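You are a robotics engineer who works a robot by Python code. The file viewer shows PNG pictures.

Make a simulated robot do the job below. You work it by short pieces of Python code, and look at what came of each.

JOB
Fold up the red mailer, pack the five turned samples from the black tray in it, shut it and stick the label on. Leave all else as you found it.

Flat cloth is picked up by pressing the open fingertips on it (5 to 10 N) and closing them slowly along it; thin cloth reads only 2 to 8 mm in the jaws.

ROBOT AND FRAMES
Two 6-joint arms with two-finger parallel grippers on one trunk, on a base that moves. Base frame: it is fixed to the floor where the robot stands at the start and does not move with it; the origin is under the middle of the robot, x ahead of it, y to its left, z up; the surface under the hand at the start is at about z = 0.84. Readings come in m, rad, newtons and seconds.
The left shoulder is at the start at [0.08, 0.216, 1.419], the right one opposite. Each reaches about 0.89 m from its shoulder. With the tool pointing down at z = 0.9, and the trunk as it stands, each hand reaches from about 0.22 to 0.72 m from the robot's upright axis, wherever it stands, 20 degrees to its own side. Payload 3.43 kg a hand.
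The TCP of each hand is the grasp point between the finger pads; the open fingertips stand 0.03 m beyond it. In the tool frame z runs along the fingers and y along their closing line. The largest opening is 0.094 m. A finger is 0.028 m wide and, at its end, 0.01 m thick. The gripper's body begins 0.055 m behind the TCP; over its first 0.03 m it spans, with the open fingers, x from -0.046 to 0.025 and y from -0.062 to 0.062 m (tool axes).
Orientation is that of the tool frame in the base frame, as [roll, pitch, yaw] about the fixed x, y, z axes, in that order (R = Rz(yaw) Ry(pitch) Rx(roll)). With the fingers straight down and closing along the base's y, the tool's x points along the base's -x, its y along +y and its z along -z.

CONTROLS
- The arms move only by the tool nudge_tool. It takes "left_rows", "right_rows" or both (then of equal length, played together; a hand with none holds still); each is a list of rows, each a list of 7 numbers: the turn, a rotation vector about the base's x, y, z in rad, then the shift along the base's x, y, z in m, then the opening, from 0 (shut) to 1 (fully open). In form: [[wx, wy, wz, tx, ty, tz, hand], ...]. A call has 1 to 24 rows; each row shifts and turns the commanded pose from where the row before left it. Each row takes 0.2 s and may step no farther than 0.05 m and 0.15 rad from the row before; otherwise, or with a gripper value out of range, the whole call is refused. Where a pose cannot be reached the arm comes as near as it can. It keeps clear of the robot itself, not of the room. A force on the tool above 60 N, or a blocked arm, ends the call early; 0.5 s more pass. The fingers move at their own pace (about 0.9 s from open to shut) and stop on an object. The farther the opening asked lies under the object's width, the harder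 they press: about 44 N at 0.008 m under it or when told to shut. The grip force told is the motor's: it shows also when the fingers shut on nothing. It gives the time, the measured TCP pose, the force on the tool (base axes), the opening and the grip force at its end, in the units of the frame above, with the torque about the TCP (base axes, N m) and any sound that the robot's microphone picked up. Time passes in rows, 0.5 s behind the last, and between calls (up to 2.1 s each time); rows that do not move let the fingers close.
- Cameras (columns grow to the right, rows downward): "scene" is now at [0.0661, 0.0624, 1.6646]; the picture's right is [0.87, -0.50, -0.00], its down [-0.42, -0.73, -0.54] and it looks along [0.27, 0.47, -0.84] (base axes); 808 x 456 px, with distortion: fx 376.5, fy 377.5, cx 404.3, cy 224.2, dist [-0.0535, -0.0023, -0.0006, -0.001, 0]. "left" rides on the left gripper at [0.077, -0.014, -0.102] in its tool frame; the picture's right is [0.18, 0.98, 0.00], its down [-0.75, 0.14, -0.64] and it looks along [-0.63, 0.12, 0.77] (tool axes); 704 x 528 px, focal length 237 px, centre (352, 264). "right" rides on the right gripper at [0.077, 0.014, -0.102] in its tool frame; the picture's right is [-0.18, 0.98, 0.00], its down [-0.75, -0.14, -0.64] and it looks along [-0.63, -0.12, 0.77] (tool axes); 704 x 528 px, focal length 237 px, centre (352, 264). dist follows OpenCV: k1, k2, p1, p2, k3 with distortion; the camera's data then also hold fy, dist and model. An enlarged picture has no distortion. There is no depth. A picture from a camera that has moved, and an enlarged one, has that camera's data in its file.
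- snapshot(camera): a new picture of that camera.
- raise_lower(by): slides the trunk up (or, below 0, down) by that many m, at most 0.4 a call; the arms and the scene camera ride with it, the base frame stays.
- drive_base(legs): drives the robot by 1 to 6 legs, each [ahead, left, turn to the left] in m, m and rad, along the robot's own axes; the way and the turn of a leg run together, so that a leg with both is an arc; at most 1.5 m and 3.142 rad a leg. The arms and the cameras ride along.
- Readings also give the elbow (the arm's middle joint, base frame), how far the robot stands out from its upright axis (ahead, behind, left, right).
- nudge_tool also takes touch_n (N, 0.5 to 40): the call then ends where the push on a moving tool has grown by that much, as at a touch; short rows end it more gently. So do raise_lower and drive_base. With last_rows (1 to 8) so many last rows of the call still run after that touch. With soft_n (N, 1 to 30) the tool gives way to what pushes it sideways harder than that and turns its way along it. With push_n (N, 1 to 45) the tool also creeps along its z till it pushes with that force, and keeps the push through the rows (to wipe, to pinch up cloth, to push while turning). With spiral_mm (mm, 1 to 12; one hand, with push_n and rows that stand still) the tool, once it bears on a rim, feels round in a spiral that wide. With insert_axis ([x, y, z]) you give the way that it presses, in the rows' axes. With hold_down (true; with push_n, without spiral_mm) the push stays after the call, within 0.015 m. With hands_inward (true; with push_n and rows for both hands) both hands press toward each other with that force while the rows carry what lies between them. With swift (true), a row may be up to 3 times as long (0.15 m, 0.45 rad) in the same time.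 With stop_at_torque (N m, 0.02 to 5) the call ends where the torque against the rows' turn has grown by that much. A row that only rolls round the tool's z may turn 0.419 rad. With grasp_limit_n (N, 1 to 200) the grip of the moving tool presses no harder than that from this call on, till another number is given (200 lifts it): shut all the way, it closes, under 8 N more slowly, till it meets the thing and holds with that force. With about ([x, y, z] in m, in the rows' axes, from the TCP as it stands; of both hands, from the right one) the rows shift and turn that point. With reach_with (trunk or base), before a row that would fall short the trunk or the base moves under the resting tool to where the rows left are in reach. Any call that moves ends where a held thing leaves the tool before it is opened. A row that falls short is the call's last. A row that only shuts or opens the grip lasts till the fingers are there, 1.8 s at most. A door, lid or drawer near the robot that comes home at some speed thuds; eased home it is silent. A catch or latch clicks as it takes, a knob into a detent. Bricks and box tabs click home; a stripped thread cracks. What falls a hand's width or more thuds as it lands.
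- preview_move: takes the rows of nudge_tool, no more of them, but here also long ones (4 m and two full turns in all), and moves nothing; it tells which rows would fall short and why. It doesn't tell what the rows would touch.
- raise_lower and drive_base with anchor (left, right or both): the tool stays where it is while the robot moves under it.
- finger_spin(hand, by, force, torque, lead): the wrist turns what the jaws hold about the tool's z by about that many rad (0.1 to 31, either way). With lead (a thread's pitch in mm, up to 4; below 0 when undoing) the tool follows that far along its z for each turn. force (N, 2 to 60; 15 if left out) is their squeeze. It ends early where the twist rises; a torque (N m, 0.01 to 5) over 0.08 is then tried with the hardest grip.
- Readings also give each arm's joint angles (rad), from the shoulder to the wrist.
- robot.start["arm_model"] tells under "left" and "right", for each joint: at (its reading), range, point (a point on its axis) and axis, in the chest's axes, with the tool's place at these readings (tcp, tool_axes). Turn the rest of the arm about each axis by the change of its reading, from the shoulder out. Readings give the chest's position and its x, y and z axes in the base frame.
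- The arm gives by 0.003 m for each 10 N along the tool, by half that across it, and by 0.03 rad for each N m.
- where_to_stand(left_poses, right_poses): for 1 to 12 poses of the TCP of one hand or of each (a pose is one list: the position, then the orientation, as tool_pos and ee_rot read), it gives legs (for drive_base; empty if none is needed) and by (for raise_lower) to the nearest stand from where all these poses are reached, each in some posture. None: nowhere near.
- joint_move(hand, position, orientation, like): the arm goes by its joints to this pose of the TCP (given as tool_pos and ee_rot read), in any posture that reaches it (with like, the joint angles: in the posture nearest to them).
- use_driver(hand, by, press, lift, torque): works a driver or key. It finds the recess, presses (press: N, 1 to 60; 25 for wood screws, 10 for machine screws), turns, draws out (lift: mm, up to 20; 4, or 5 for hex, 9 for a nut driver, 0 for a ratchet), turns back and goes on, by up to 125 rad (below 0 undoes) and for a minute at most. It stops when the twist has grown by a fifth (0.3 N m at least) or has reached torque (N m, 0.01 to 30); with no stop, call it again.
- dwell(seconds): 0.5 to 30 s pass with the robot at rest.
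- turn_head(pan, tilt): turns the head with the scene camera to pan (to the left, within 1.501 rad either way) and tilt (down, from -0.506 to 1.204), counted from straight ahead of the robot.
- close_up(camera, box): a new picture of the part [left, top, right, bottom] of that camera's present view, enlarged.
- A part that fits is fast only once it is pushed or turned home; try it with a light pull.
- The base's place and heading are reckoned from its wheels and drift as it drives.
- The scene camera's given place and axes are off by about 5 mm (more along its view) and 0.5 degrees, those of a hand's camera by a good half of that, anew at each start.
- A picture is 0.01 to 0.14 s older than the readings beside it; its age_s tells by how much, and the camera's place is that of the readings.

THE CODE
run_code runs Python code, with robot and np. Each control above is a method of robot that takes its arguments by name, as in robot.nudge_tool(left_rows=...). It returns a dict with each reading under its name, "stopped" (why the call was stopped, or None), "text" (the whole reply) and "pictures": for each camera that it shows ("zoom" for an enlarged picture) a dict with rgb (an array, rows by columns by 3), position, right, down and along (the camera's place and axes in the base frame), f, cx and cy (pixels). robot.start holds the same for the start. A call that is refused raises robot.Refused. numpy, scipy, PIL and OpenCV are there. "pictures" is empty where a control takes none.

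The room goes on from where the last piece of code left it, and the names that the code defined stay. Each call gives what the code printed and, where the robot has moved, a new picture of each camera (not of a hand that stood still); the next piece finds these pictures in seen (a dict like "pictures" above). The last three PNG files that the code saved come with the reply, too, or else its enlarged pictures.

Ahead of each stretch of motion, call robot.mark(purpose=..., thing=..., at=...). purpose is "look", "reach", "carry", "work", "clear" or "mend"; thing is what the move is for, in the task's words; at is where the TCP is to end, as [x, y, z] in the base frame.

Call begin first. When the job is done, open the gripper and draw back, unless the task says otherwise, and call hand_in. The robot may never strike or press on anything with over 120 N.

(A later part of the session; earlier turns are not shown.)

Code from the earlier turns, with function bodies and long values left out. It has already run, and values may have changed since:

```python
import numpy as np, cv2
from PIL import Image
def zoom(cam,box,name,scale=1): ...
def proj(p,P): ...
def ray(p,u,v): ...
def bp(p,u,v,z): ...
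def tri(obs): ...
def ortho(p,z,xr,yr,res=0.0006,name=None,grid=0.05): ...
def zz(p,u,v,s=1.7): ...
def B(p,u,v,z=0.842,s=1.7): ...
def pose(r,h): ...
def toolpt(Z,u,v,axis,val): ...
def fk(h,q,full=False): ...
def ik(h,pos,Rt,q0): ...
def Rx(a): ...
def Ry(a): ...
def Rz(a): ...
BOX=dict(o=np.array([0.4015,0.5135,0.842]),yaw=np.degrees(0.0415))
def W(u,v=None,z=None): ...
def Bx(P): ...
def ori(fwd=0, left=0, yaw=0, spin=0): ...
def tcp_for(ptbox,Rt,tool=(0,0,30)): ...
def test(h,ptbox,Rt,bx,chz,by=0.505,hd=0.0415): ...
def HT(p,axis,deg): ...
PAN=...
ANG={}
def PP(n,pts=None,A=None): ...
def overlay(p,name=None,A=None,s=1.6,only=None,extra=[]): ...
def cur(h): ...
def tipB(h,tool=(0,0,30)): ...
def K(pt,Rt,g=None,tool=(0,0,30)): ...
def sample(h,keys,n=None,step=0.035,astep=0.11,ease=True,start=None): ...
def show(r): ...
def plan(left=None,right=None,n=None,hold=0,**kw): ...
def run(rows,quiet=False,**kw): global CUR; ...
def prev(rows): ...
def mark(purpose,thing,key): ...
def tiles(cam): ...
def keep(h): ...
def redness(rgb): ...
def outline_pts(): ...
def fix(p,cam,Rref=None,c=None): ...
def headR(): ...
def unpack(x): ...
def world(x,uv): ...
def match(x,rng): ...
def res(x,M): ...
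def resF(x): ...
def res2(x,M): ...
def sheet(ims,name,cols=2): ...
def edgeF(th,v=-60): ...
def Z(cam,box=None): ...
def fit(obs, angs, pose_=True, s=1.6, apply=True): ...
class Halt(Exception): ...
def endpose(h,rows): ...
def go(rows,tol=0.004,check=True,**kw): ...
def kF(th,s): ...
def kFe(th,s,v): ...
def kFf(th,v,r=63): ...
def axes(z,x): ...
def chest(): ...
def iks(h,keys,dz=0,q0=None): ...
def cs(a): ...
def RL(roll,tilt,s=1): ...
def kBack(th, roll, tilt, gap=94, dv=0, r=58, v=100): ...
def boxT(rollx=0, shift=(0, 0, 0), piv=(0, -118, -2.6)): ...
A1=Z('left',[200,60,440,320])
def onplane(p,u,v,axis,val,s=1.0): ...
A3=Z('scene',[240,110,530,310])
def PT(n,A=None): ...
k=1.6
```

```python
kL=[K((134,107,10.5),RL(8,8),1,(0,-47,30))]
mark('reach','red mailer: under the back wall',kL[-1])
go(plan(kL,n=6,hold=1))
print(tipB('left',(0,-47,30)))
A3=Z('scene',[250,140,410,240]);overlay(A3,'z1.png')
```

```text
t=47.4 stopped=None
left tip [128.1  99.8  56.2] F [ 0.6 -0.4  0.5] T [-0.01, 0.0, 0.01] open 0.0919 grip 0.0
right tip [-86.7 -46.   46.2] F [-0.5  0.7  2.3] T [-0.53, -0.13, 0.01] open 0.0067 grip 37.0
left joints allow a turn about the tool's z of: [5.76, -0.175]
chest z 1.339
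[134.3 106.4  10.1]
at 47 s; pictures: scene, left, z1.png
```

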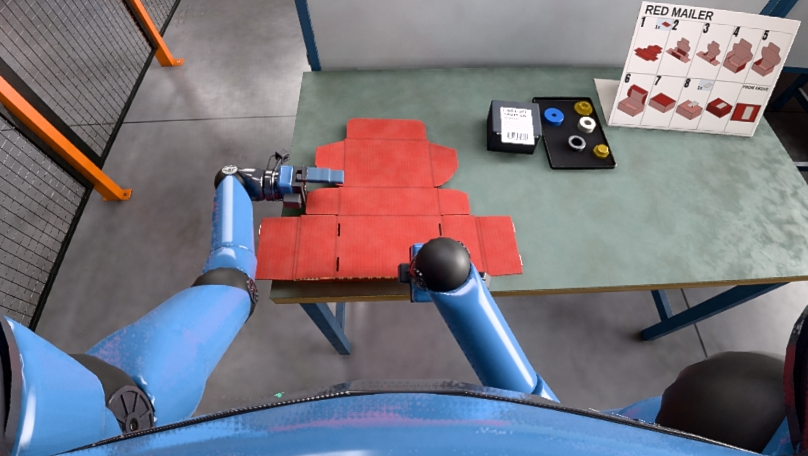

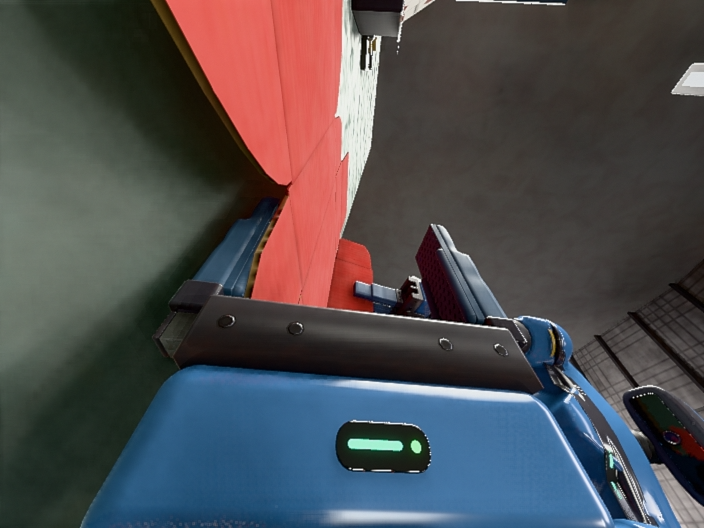

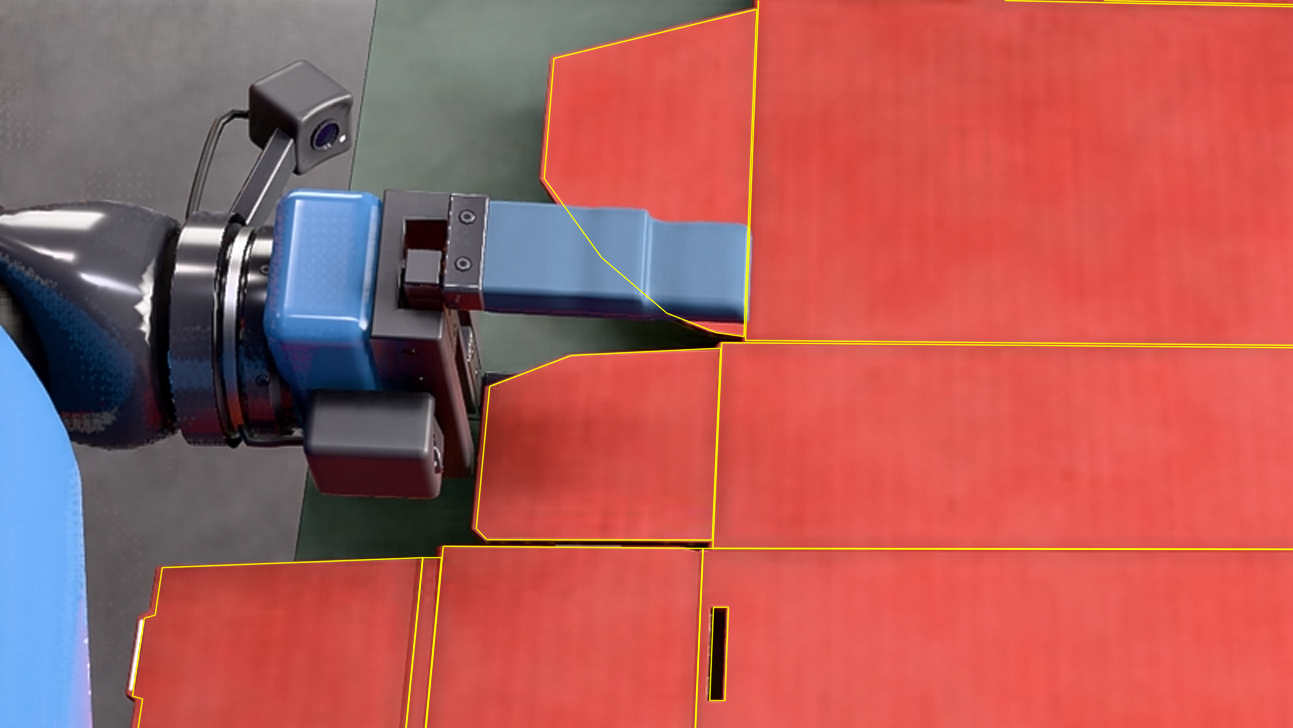

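```python
G1=cur('right')
kR=[(*boxT(-4,(0,0,0))(*G1),None)]
mark('clear','red mailer: set the blank down and let go of the front wall',kR[-1])
rows=plan(right=kR,n=3)
rows['right_rows']+=[[0,0,0,0,0,0,0.3]]
go(rows)
RH=ori(40)
kR=[K((-103,-43,95),ori(18,spin=88),0.3),K((-85,-15,90),ori(27,spin=45),0.1),K((-45,12,56),ori(34,spin=8),0),K((-11,20,28),RH,0)]
mark('reach','red mailer: hold the base down',kR[-1])
go(plan(right=kR,astep=0.125))
```

```text
t=48.6 stopped=None
left tip [128.5 100.1  56.2] F [ 0.1 -0.5 -0.1] T [-0.04, 0.01, -0.02] open 0.0920 grip 0.2
right tip [-88.  -43.3  41.2] F [ 0.3 -0.7 -0.1] T [0.0, 0.0, 0.01] open 0.0278 grip 0.0
right joints allow a turn about the tool's z of: [3.84, -1.92]
chest z 1.339
Traceback (most recent call last):
  File "code42", line 11, in <module>
    go(plan(right=kR,astep=0.125))
    ~~^^^^^^^^^^^^^^^^^^^^^^^^^^^^
  File "code25", line 10, in go
    if 'every row is in reach' not in t: raise Halt(t)
                                         ^^^^^^^^^^^^^
Halt: right hand would fall short: row 2, 3 (row 2: joint 5 at its end (1 is at the shoulder); short by 0.005 m and 0.0 rad; another posture of the arm reaches the last pose; with reach_with the robot looks for a place from which the rows are in reach)
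at 49 s; pictures: scene, right
```

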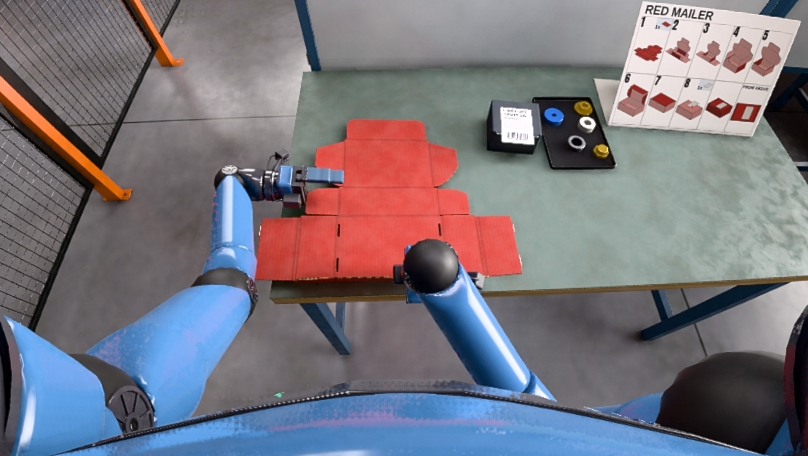

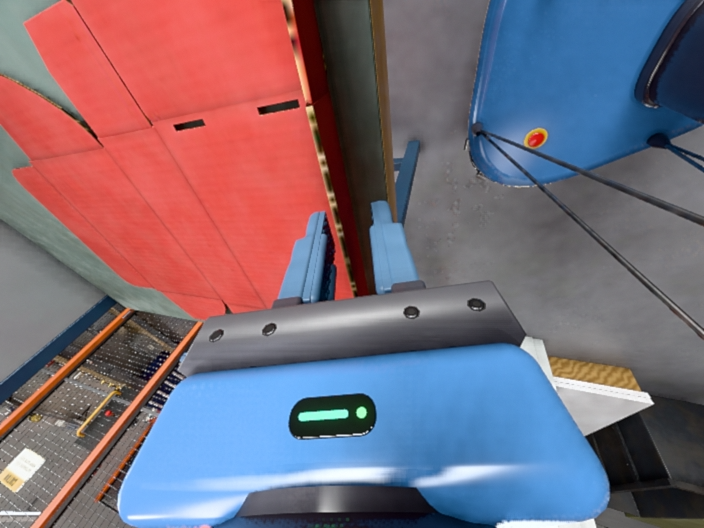

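```python
kR=[K((-102,-43,92),ori(28,spin=88),0.35),K((-80,-15,92),ori(33,spin=45),0.1),K((-45,12,56),ori(36,spin=8),0),K((-11,20,28),RH,0)]
mark('reach','red mailer: hold the base down',kR[-1])
go(plan(right=kR,astep=0.125))
ANG.update(roll=2.5,oR=2,pitch=0.5,back=0,oL=0)
A3=Z('scene',[240,110,530,310]);overlay(A3,'z1.png')
```

```text
t=52.6 stopped=None
left tip [128.4 100.2  56.2] F [ 0.1 -0.5 -0.6] T [0.0, 0.01, 0.0] open 0.0920 grip 0.2
right tip [-9.2 19.7 27.1] F [-0.1  0.4 -0.2] T [0.03, 0.01, 0.03] open 0.0000 grip 34.4
right joints allow a turn about the tool's z of: [2.094, -3.665]
chest z 1.339
at 53 s; pictures: scene, right, z1.png
```

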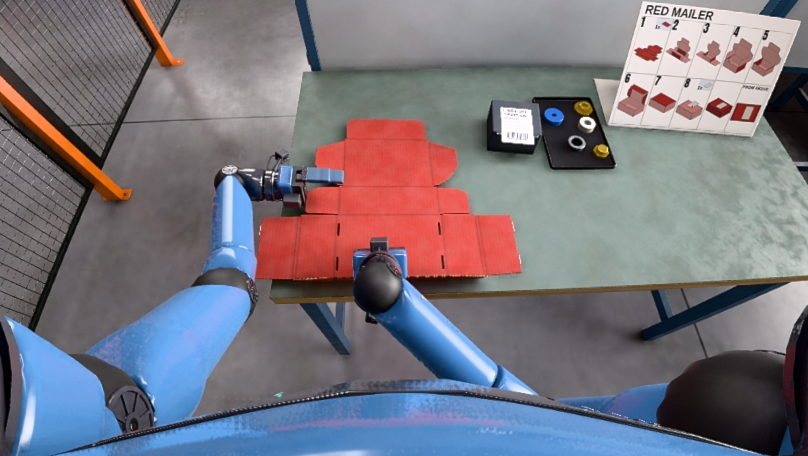

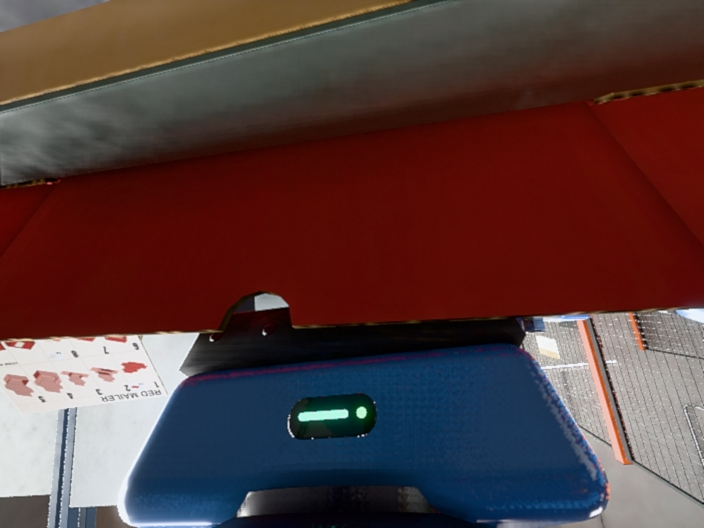

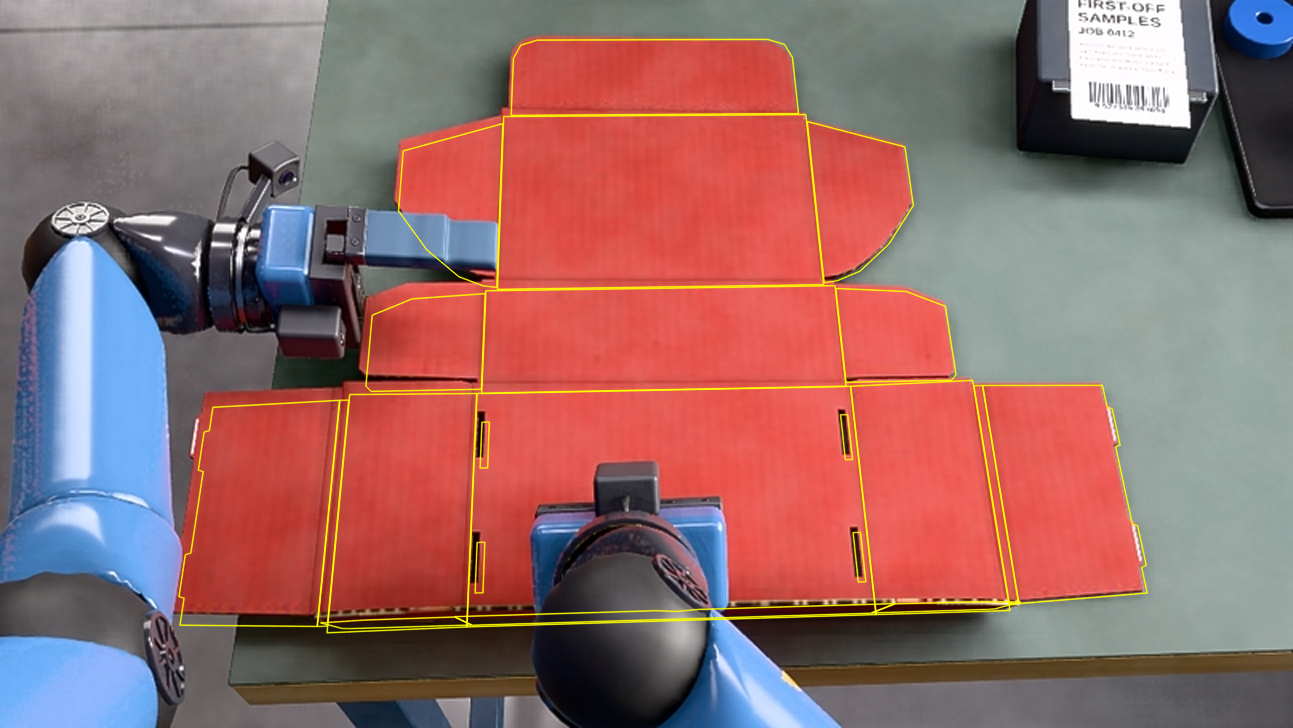

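```python
mark('work','red mailer: hold the base down',K((-11,20,9),RH))
run({'right_rows':[[0,0,0,-0.0004,0,-0.004,0]]*4+[[0,0,0,0,0,-0.002,0]]*6},touch_n=20)
try:
    run({'right_rows':[[0,0,0,0,0,0,0]]*4},push_n=28,insert_axis=[0,0,-1],hold_down=True)
except robot.Refused as e: print('refused',e)
ANG.update(roll=0,oR=0,pitch=0,back=13,oL=0,eBL=8)
A3=Z('scene',[240,110,530,310]);overlay(A3,'z1.png')
```

```text
t=55.3 stopped=stopped in row 10 (right hand): the force on the tool changed by as much as was asked; the commanded pose now lies on the row's line, as far along as the tool got
left tip [126.6  99.5  55.7] F [ 1.1  1.2 -2.2] T [0.01, -0.01, -0.02] open 0.0922 grip 1.3
right tip [-10.8  20.8  11.7] F [ 0.3 -1.7  5.3] T [-0.04, -0.02, 0.06] open 0.0000 grip 34.8
right joints allow a turn about the tool's z of: [2.094, -3.665]
stopped in row 10 (right hand): the force on the tool changed by as much as was asked; the commanded pose now lies on the row's line, as far along as the tool got
chest z 1.339
t=56.3 stopped=None
left tip [126.5 100.2  53.9] F [ 1.   1.2 -7.1] T [0.11, -0.13, 0.03] open 0.0930 grip 4.3
right tip [-10.6  21.4   8.6] F [ 1.7 -3.3 26.8] T [-0.09, -0.27, -0.01] open 0.0000 grip 34.0
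right joints allow a turn about the tool's z of: [2.094, -3.84]
chest z 1.339
at 56 s; pictures: scene, right, z1.png
```

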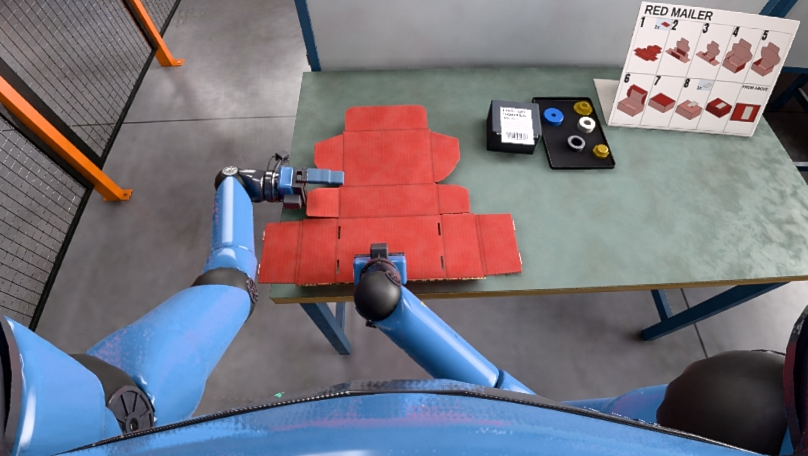

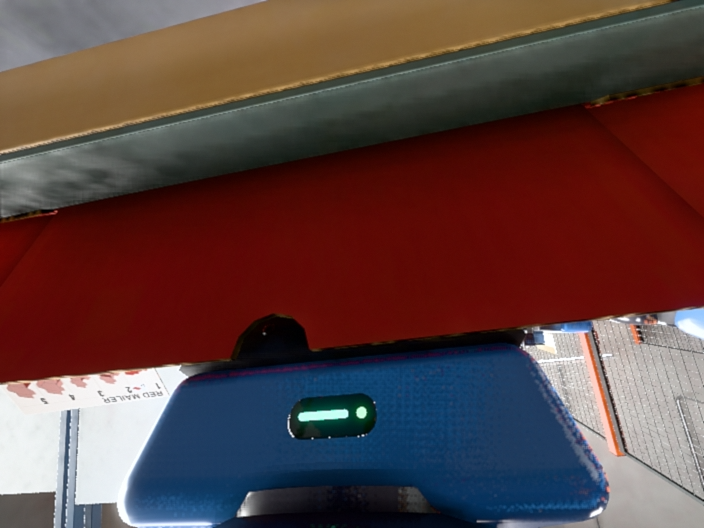

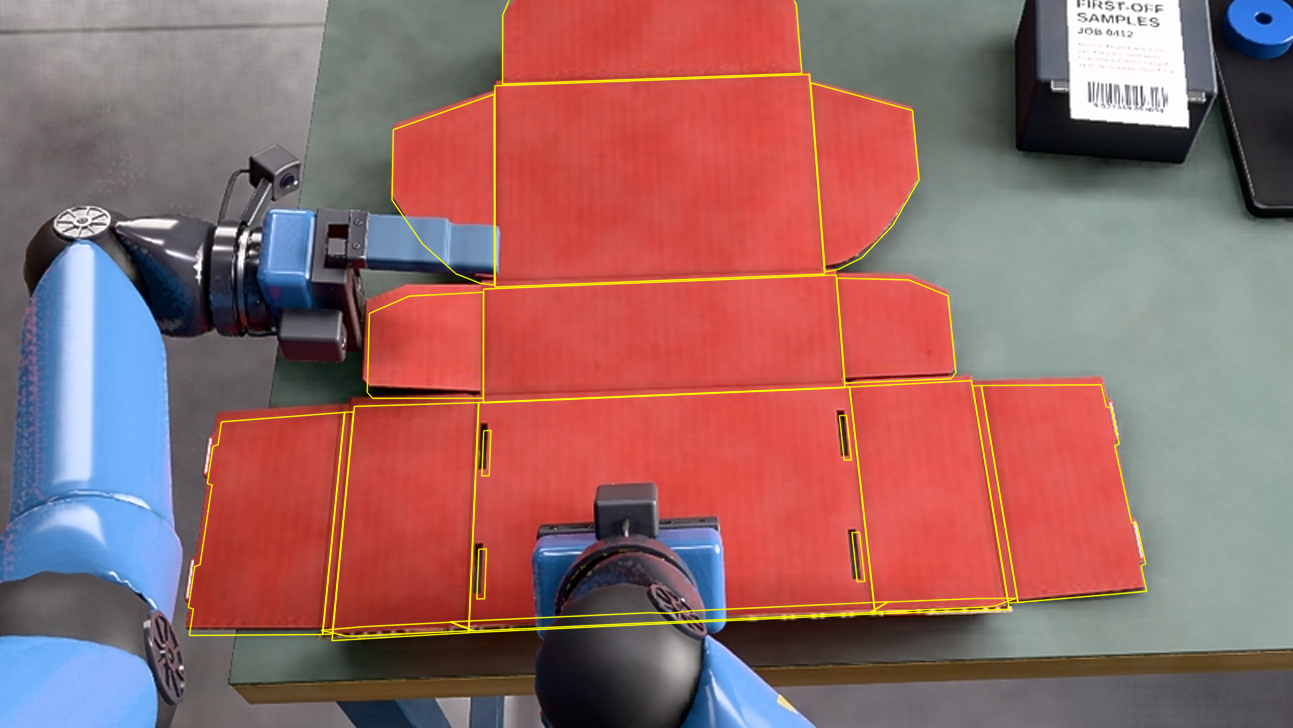

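```python
fit([(A3,187,628,'iL',(-70.8,279)),(A3,218,413,'iL',(70.8,279)),(A3,1102,377,'iR',(70.8,-279)),(A3,1146,590,'iR',(-70.8,-279)),(A3,497,83,'lid',(303,107.5)),(A3,809,73,'lid',(303,-107.5)),(A3,368,300,'eBL',(136.8,187)),(A3,949,291,'eBR',(136.8,-187)),(A3,838,274,'back',(154.5,-115)),(A3,483,424,'base',(56.4,114.1)),(A3,847,411,'base',(56.4,-114.1))],['back','lid','eBL','pitch'],apply=True)
print(tipB('left',(0,-46,30)),tipB('right'),PP('eBL',[(136.8,187,-2.6),(135,115,-2.6)]))
ANG['pitch']=0
def kBack(th,roll,tilt,gap=92,r=57,v=105,sink=0):
    xo=-14*min(1,max(0,(th-roll)/6))
    return K(PP('back',[(77+r,v,-2.6+sink)],{'back':th})[0],RL(roll,tilt),min(1,gap/92),(xo,-gap/2,30))
kl=[kBack(*a) for a in((22,20,6),(35,35,5),(50,50,4),(70,70,4),(90,90,6),(105,90,9))]
iks('left',kl)
rows=plan(kl,n=16,hold=3);prev(rows)
```

```text
shift [ 1.79  0.38 -0.27] {'back': np.float64(5.9), 'lid': np.float64(4.3), 'eBL': np.float64(14.9), 'pitch': np.float64(2.2)} res [1.4 0.5 1.6 0.5 0.3 0.7 0.9 1.  2.  0.8 1.2]
[130.5 107.2   8.8] [-12.6  21.1   8.6] [[133.6094842  184.93090427  30.11874515]
 [134.43927483 115.34377976  11.56656064]]
   left [119. 130.  67.] [ 0.31  0.47  0.    0.89  1.41 -1.8   2.56] 0.0
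   left [ 98. 132.  71.] [ 0.32  0.39  0.    1.02  1.44 -1.83  2.35] 0.0
   left [ 79. 133.  73.] [ 0.34  0.33  0.    1.11  1.46 -1.85  2.12] 0.0
   left [ 55. 134.  70.] [ 0.35  0.26  0.    1.21  1.46 -1.87  1.79] 0.0
   left [ 32. 135.  59.] [ 0.37  0.19  0.    1.28  1.43 -1.88  1.44] 0.0
   left [ 18. 132.  73.] [ 0.37  0.14  0.    1.44  1.41 -1.9   1.52] 0.0
19 rows: every row is in reach
at 56 s; pictures: scene
```

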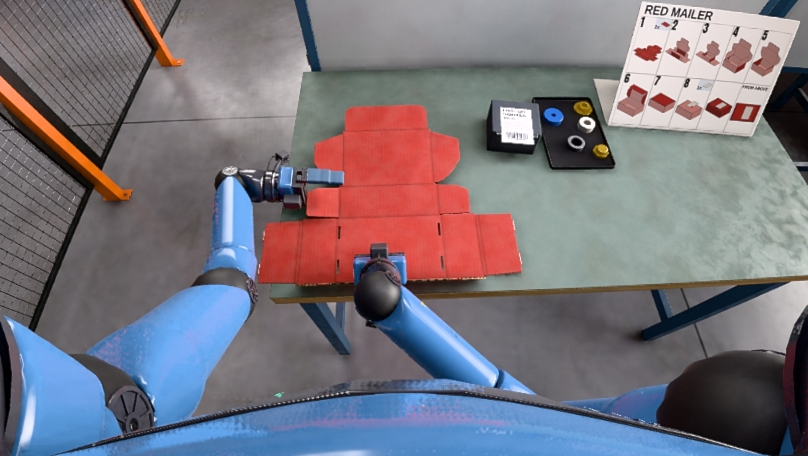

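```python
mark('work','red mailer: hold the base down',K((-11,20,9),RH))
run({'right_rows':[[0,0,0,0,0,0,0]]*2},push_n=36,insert_axis=[0,0,-1],hold_down=True)
kl=[kBack(*a,r=55,v=106) for a in((22,20,6),(35,35,5),(50,50,4),(70,70,4),(90,90,6),(106,90,10))]
mark('work','red mailer: fold the back wall up',kl[-1])
go(plan(kl,n=16,hold=3),tol=0.008)
ANG.update(back=104,lid=0,eBL=5,pitch=0)
A3=Z('scene',[240,60,530,310]);overlay(A3,'z1.png');print(tipB('left',(-14,-46,30)))
```

```text
t=56.9 stopped=None
left tip [123.7 100.4  54.1] F [  1.8   1.4 -10.6] T [0.15, -0.16, 0.01] open 0.0931 grip 5.0
right tip [-13.1  22.9   9.7] F [ 0.1 -5.6 34.9] T [-0.16, -0.33, -0.03] open 0.0000 grip 33.9
right joints allow a turn about the tool's z of: [2.094, -3.84]
chest z 1.340
t=60.8 stopped=None
left tip [ 17.7 103.1  69.4] F [ 3.3 -0.4 -0.6] T [0.01, -0.01, 0.08] open 0.0922 grip 1.7
right tip [-13.   21.    7.3] F [ 2.1 -5.1 36.1] T [-0.14, -0.4, -0.04] open 0.0000 grip 34.0
left joints allow a turn about the tool's z of: [4.538, -1.396]
chest z 1.341
[ 63.8 105.7  55.9]
at 61 s; pictures: scene, left, z1.png
```

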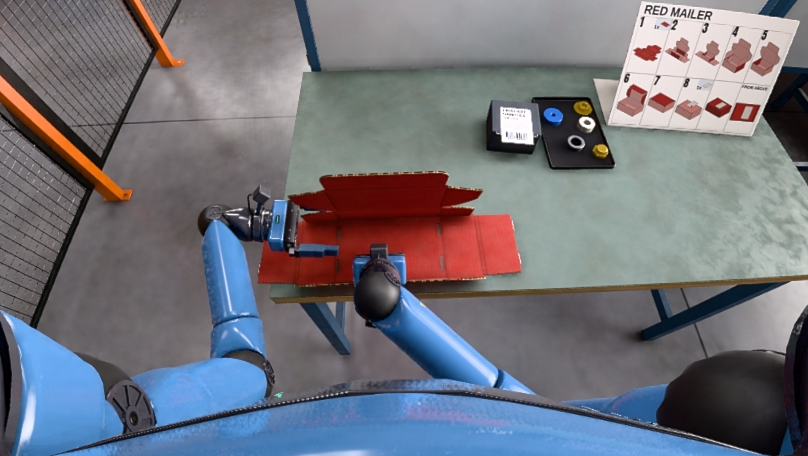

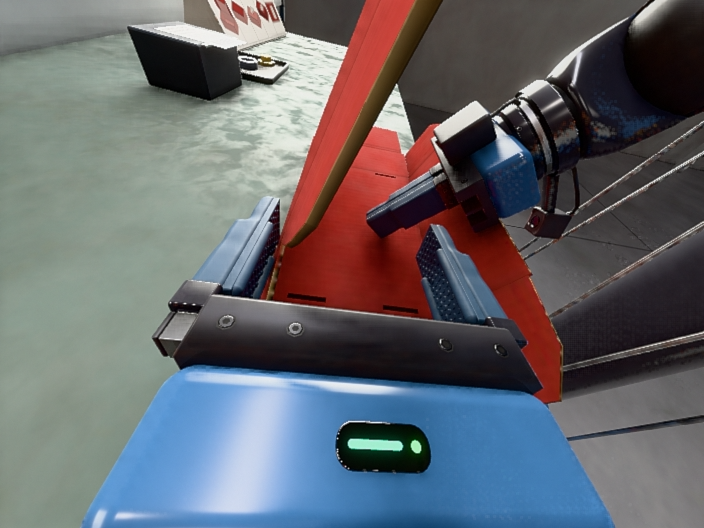

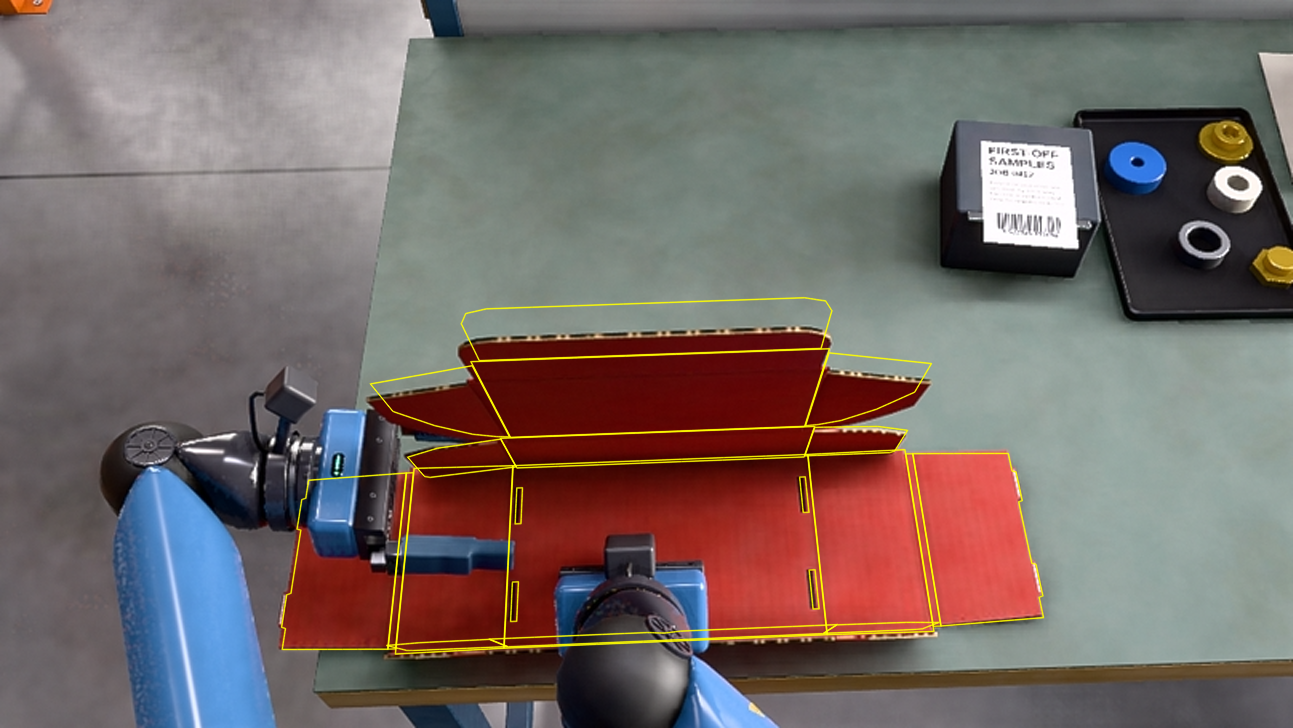

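```python
def kBack(th,roll,tilt,gap=92,r=55,v=106):
    xo=-14*np.clip((th-roll)/6,-1,1)
    return K(PP('back',[(77+r+(8 if xo>0 else 0),v,-2.6)],{'back':th})[0],RL(roll,tilt),min(1,gap/92),(xo,-gap/2,30))
kl=[kBack(88,88,6),kBack(65,72,4),kBack(38,55,4)]
iks('left',kl)
mark('clear','red mailer: back wall',kl[-1])
go(plan(kl,n=7,hold=2),tol=0.008)
ANG.update(back=48,lid=2)
A3=Z('scene',[240,60,530,310]);overlay(A3,'z1.png')
```

```text
left [ 34. 136.  58.] [ 0.37  0.21  0.    1.26  1.43 -1.88  1.46] 0.0
   left [ 57. 136.  58.] [ 0.36  0.28  0.    1.13  1.45 -1.87  1.7 ] 0.0
   left [ 82. 135.  53.] [ 0.34  0.37  0.    0.98  1.44 -1.84  1.94] 0.0
t=63.5 stopped=None
left tip [ 83.  107.   49.5] F [ 0.1 -0.4 -0.1] T [0.01, 0.0, 0.05] open 0.0921 grip 0.0
right tip [-13.1  21.    7.3] F [ 2.  -5.7 34.5] T [-0.11, -0.44, -0.05] open 0.0000 grip 34.6
left joints allow a turn about the tool's z of: [4.887, -1.047]
chest z 1.341
at 63 s; pictures: scene, left, z1.png
```

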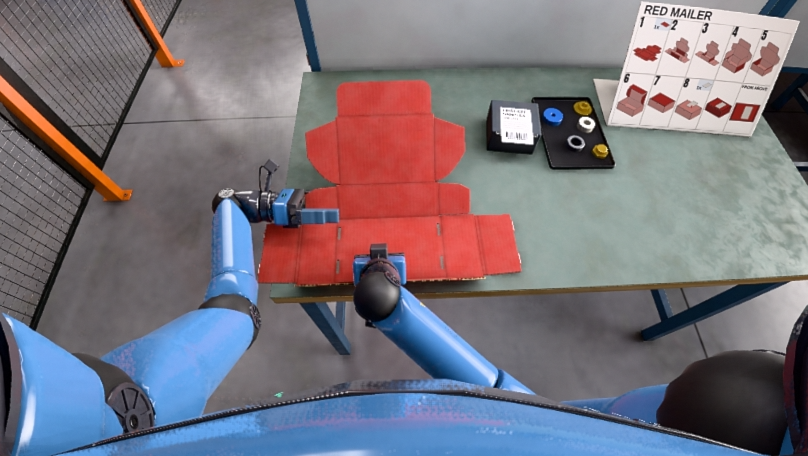

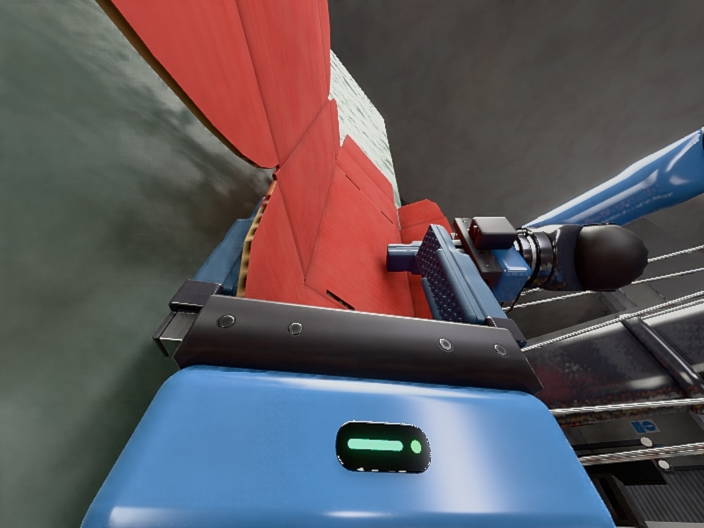

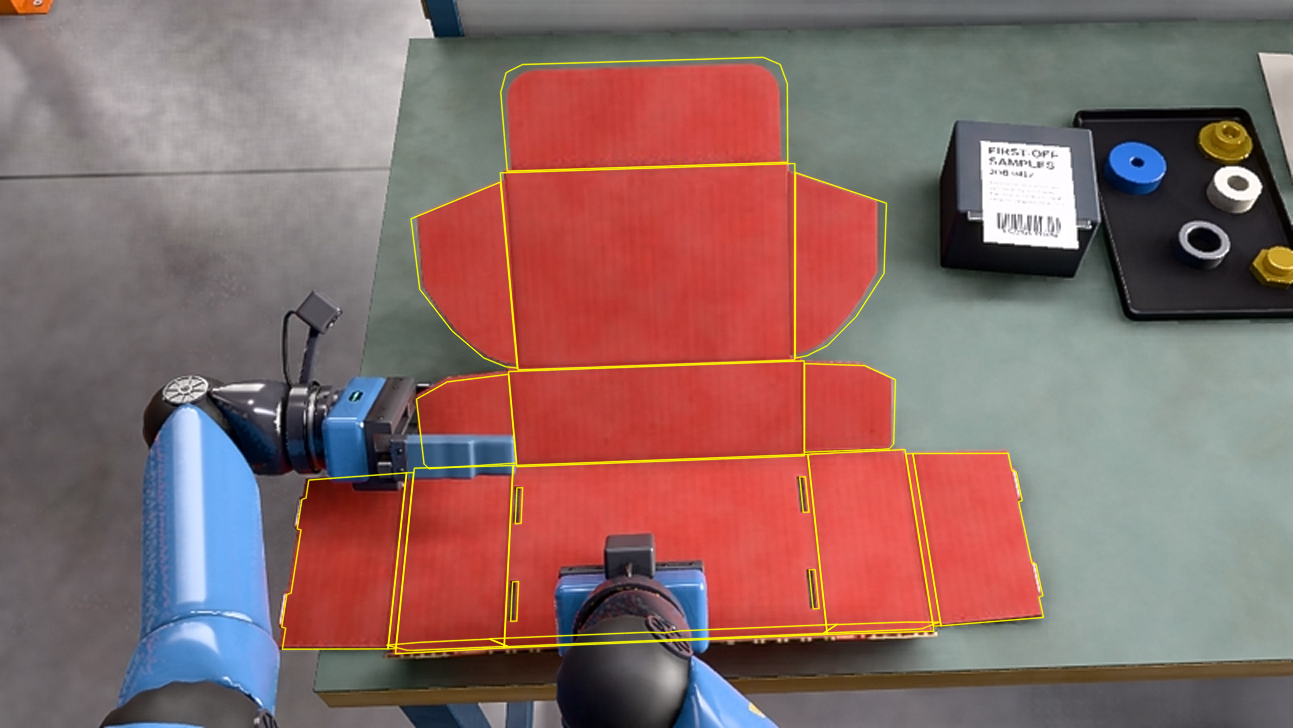

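```python
fit([(A3,507,172,'lid',(303,107.5)),(A3,789,163,'lid',(303,-107.5)),(A3,419,216,'dL',(272.5,175.8)),(A3,877,203,'dR',(272.5,-175.8)),(A3,283,648,'iL',(-70.8,279)),(A3,1043,617,'iR',(-70.8,-279)),(A3,1009,453,'iR',(70.8,-279)),(A3,804,361,'back',(154.5,-115))],['back'])
def kPush(th,roll,tilt,r=92,v=95,off=0):
    xo=-14*np.clip((th-roll)/6,-1,1)
    return K(PP('back',[(77+r,v,-2.6-off)],{'back':th,'lid':0})[0],RL(roll,tilt),0,(xo,9,30))
t0=tipB('left');R0=cur('left')[1]
e=kPush(ANG['back'],52,3,r=95,off=14)
def shiftK(k,d,g=None): return (k[0]+Rz(BOX['yaw'])@np.array(d)/1000,k[1],k[2] if g is None else g)
kL1=[K(t0+[0,60,2],R0,0.95),K(t0+[15,104,0],R0,0.8),shiftK(e,(-18,112,0),0.1),shiftK(e,(0,80,0),0),e]
RH2=ori(12)
kR1=[K((-6,10,32),ori(32),0),K((0,-90,40),ori(16),0.3),K((0,-238,22),RH2,0.58)]
iks('left',kL1);iks('right',kR1)
rows=plan(kL1,kR1);prev(rows)
print([np.round(Bx(k[0]+k[1]@[0,0,0.03])) for k in kL1])
```

```text
shift [-0.2  -0.22 -0.04] {'back': np.float64(39.3)} res [0.5 0.8 0.9 1.6 0.8 0.4 0.7 2.5]
   left [ 83. 197.  54.] [ 0.46  0.46  0.    0.83  1.38 -1.95  1.86] 0.0
   left [ 98. 241.  52.] [ 0.52  0.66  0.    0.47  1.29 -1.97  1.68] 0.0
   left [141. 238.  32.] [ 0.49  0.79  0.    0.22  1.26 -1.82  1.6 ] 0.133
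   left [159. 206.  32.] [ 0.43  0.79  0.    0.22  1.3  -1.76  1.62] 0.143
   left [159. 126.  32.] [ 0.28  0.77  0.    0.22  1.39 -1.69  1.63] 0.077
   right [-22.  10.  57.] [-0.79  0.01  0.    1.98 -0.37 -1.56  0.67] 0.0
   right [ -8. -90.  69.] [-0.45  0.05  0.    2.05 -0.11 -1.84  0.36] 0.0
   right [  -6. -238.   51.] [-0.01  0.    0.    2.06  0.01 -1.85 -0.03] 0.0
11 rows: left hand would fall short: row 5, 6, 7 (row 5: the arm is stretched; short by 0.006 m and 0.0 rad; the last pose is in reach with the trunk moved by -0.15 m; with reach_with the robot looks for a place from which the rows are in reach)
[array([ 83., 167.,  52.]), array([ 98., 211.,  50.]), array([141., 208.,  30.]), array([159., 176.,  30.]), array([159.,  96.,  30.])]
at 63 s; pictures: scene
```

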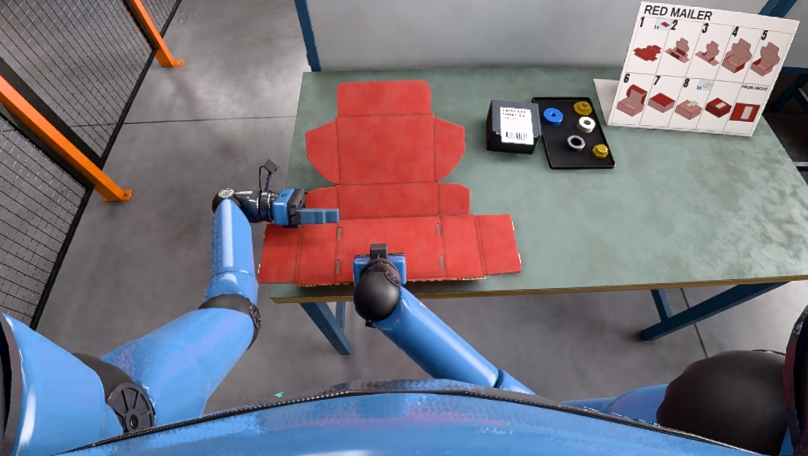

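```python
kR1=[K((-8,8,32),ori(32),0),K((-20,-100,42),ori(17),0.3),K((-50,-273,22),RH2,0.58)]
mark('reach','red mailer: right flap, to hold the blank',kR1[-1])
go(plan(right=kR1),tol=0.025)
print(tipB('right'))
```

```text
t=66.2 stopped=None
left tip [ 84.5 106.3  47.7] F [ 0.1 -0.6  0.3] T [-0.02, 0.0, 0.03] open 0.0921 grip 0.0
right tip [ -50.6 -274.5    5.6] F [0.9 0.8 0.5] T [-0.02, 0.05, 0.0] open 0.0548 grip 0.1
right joints allow a turn about the tool's z of: [3.142, -2.793]
chest z 1.340
[ -50.6 -274.5    5.6]
at 66 s; pictures: scene, right
```

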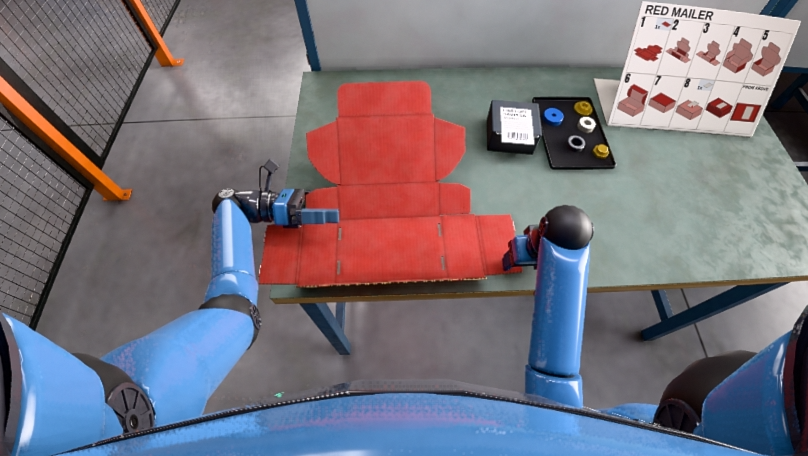

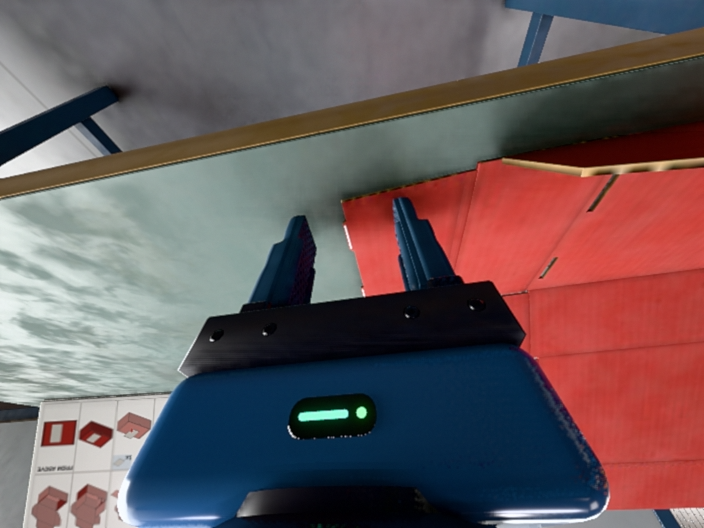

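```python
t0=tipB('left');R0=cur('left')[1]
kL=[K(t0+[0,32,5],R0,0.9)];kR=[K((-50,-273,17),RH2,0.58)]
mark('reach','red mailer: behind the lid',kL[-1])
go(plan(kL,kR,n=3))
robot.mark(purpose='reach',thing='red mailer: behind the lid',at=[float(a) for a in cur('left')[0]+[0.047,0.04,0]])
CUR=robot.drive_base(legs=[[0.048,0.037,0.0]]);show(CUR)
print(CUR['robot x, y, heading'])
A3=Z('scene',[240,60,560,340]);overlay(A3,'z1.png')
```

```text
t=68.2 stopped=None
left tip [ 82.3 138.   54.2] F [-0.6 -0.2 -1.4] T [-0.01, 0.05, 0.01] open 0.0849 grip 0.3
right tip [ -48.8 -272.    16. ] F [0.2 0.1 1. ] T [-0.02, 0.0, -0.01] open 0.0548 grip 0.0
left joints allow a turn about the tool's z of: [4.887, -1.047]
right joints allow a turn about the tool's z of: [3.142, -2.793]
chest z 1.340
t=69.9 stopped=None
left tip [132.  173.7  54.3] F [0.1 0.1 0.4] T [-0.02, 0.01, -0.01] open 0.0849 grip 0.1
right tip [  -0.3 -236.7   17.5] F [-0.4 -0.4 -0.4] T [0.0, 0.02, 0.01] open 0.0548 grip 0.1
chest z 1.341
[-0.0096, 0.546, 0.036]
at 70 s; pictures: scene, right, left, z1.png
```

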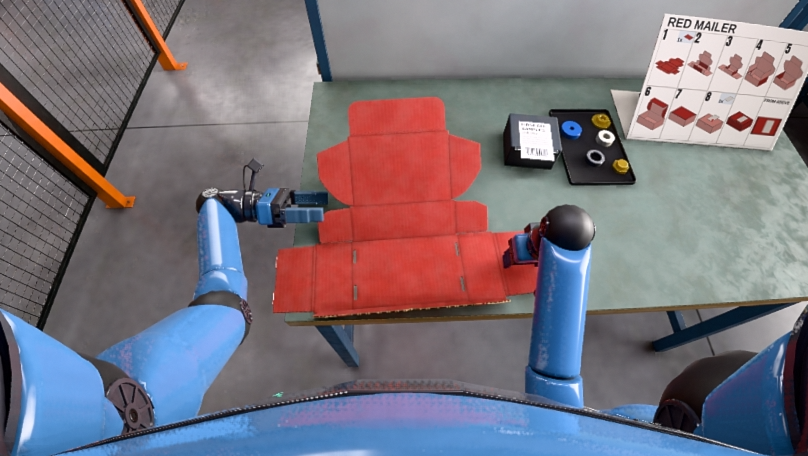

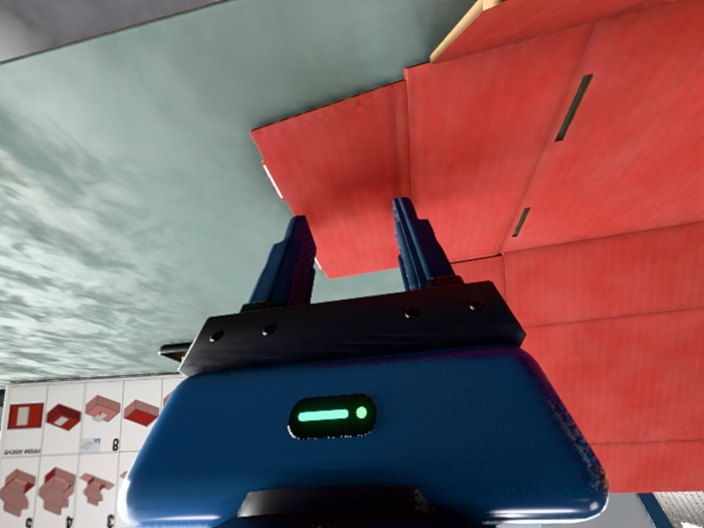

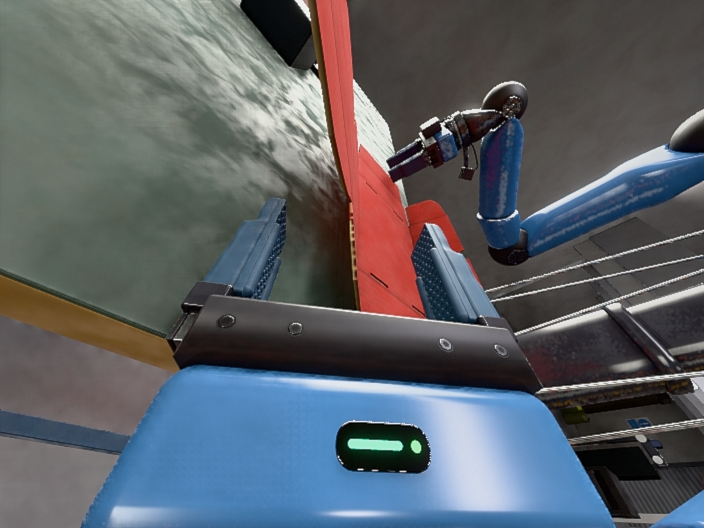

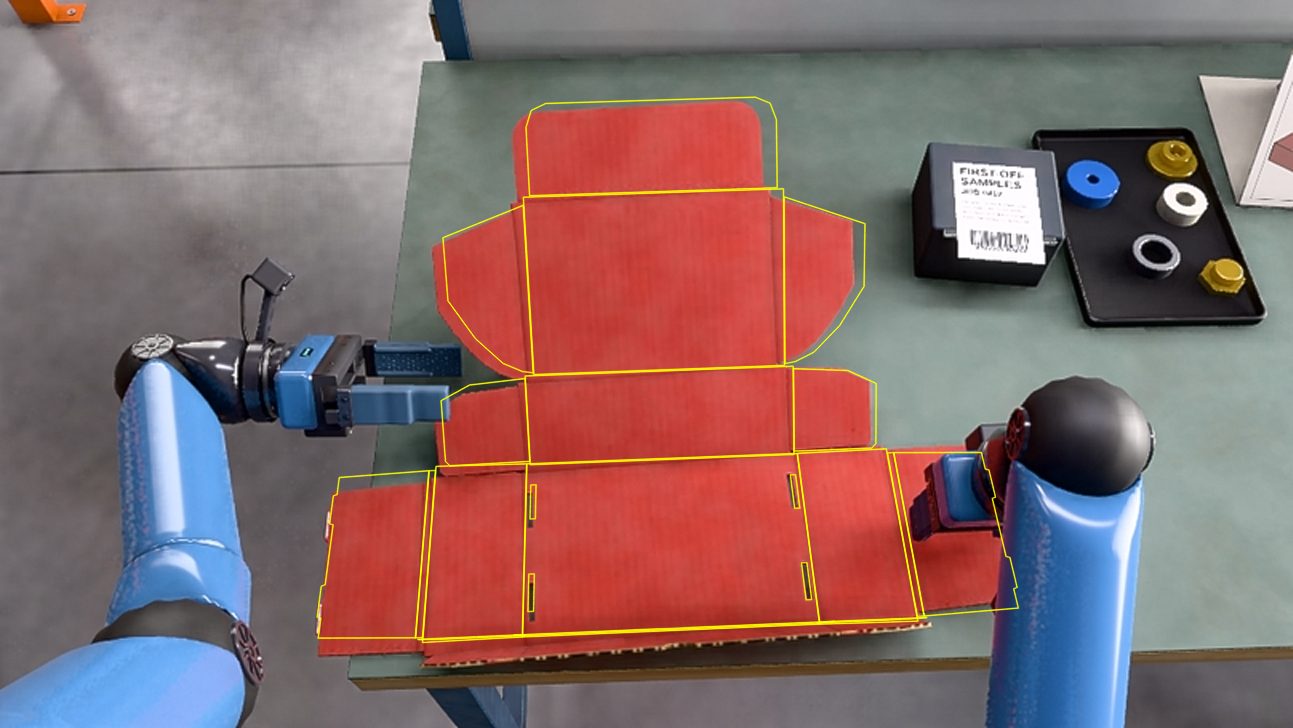

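```python
A2=Z('right')
fit([(A3,511,205,'lid',(303,107.5)),(A3,770,190,'lid',(303,-107.5)),(A3,432,248,'dL',(272.5,175.8)),(A3,852,222,'dR',(272.5,-175.8)),(A3,318,656,'iL',(-70.8,279)),(A3,339,492,'iL',(70.8,279)),(A3,886,445,'oR',(78,-196.5)),(A3,788,366,'back',(154.5,-115)),(A3,535,620,'base',(-56.4,109.6)),(A3,425,665,'eFL',(-136.8,187)),(A3,931,624,'eFR',(-136.8,-187)),
 (A2,251*1.6,130*1.6,'iR',(-70.8,-279)),(A2,328*1.6,278*1.6,'iR',(70.8,-279))],['back','front'])
print(BOX,tipB('left'),tipB('right'))
overlay(A3,'z1.png');overlay(A2,'z2.png',s=1.3)
```

```text
shift [-3.83 -0.89  2.2 ] {'back': np.float64(37.8), 'front': np.float64(64.9)} res [1.1 1.  0.8 0.8 1.3 3.7 3.2 1.4 1.2 1.8 0.9 2.7 1.1]
{'o': array([0.39549557, 0.54718318, 0.844     ]), 'yaw': np.float64(6.902730026907187)} [142.5 168.9  54.3] [  -5.5 -236.1   17.5]
at 70 s; pictures: z1.png, z2.png
```

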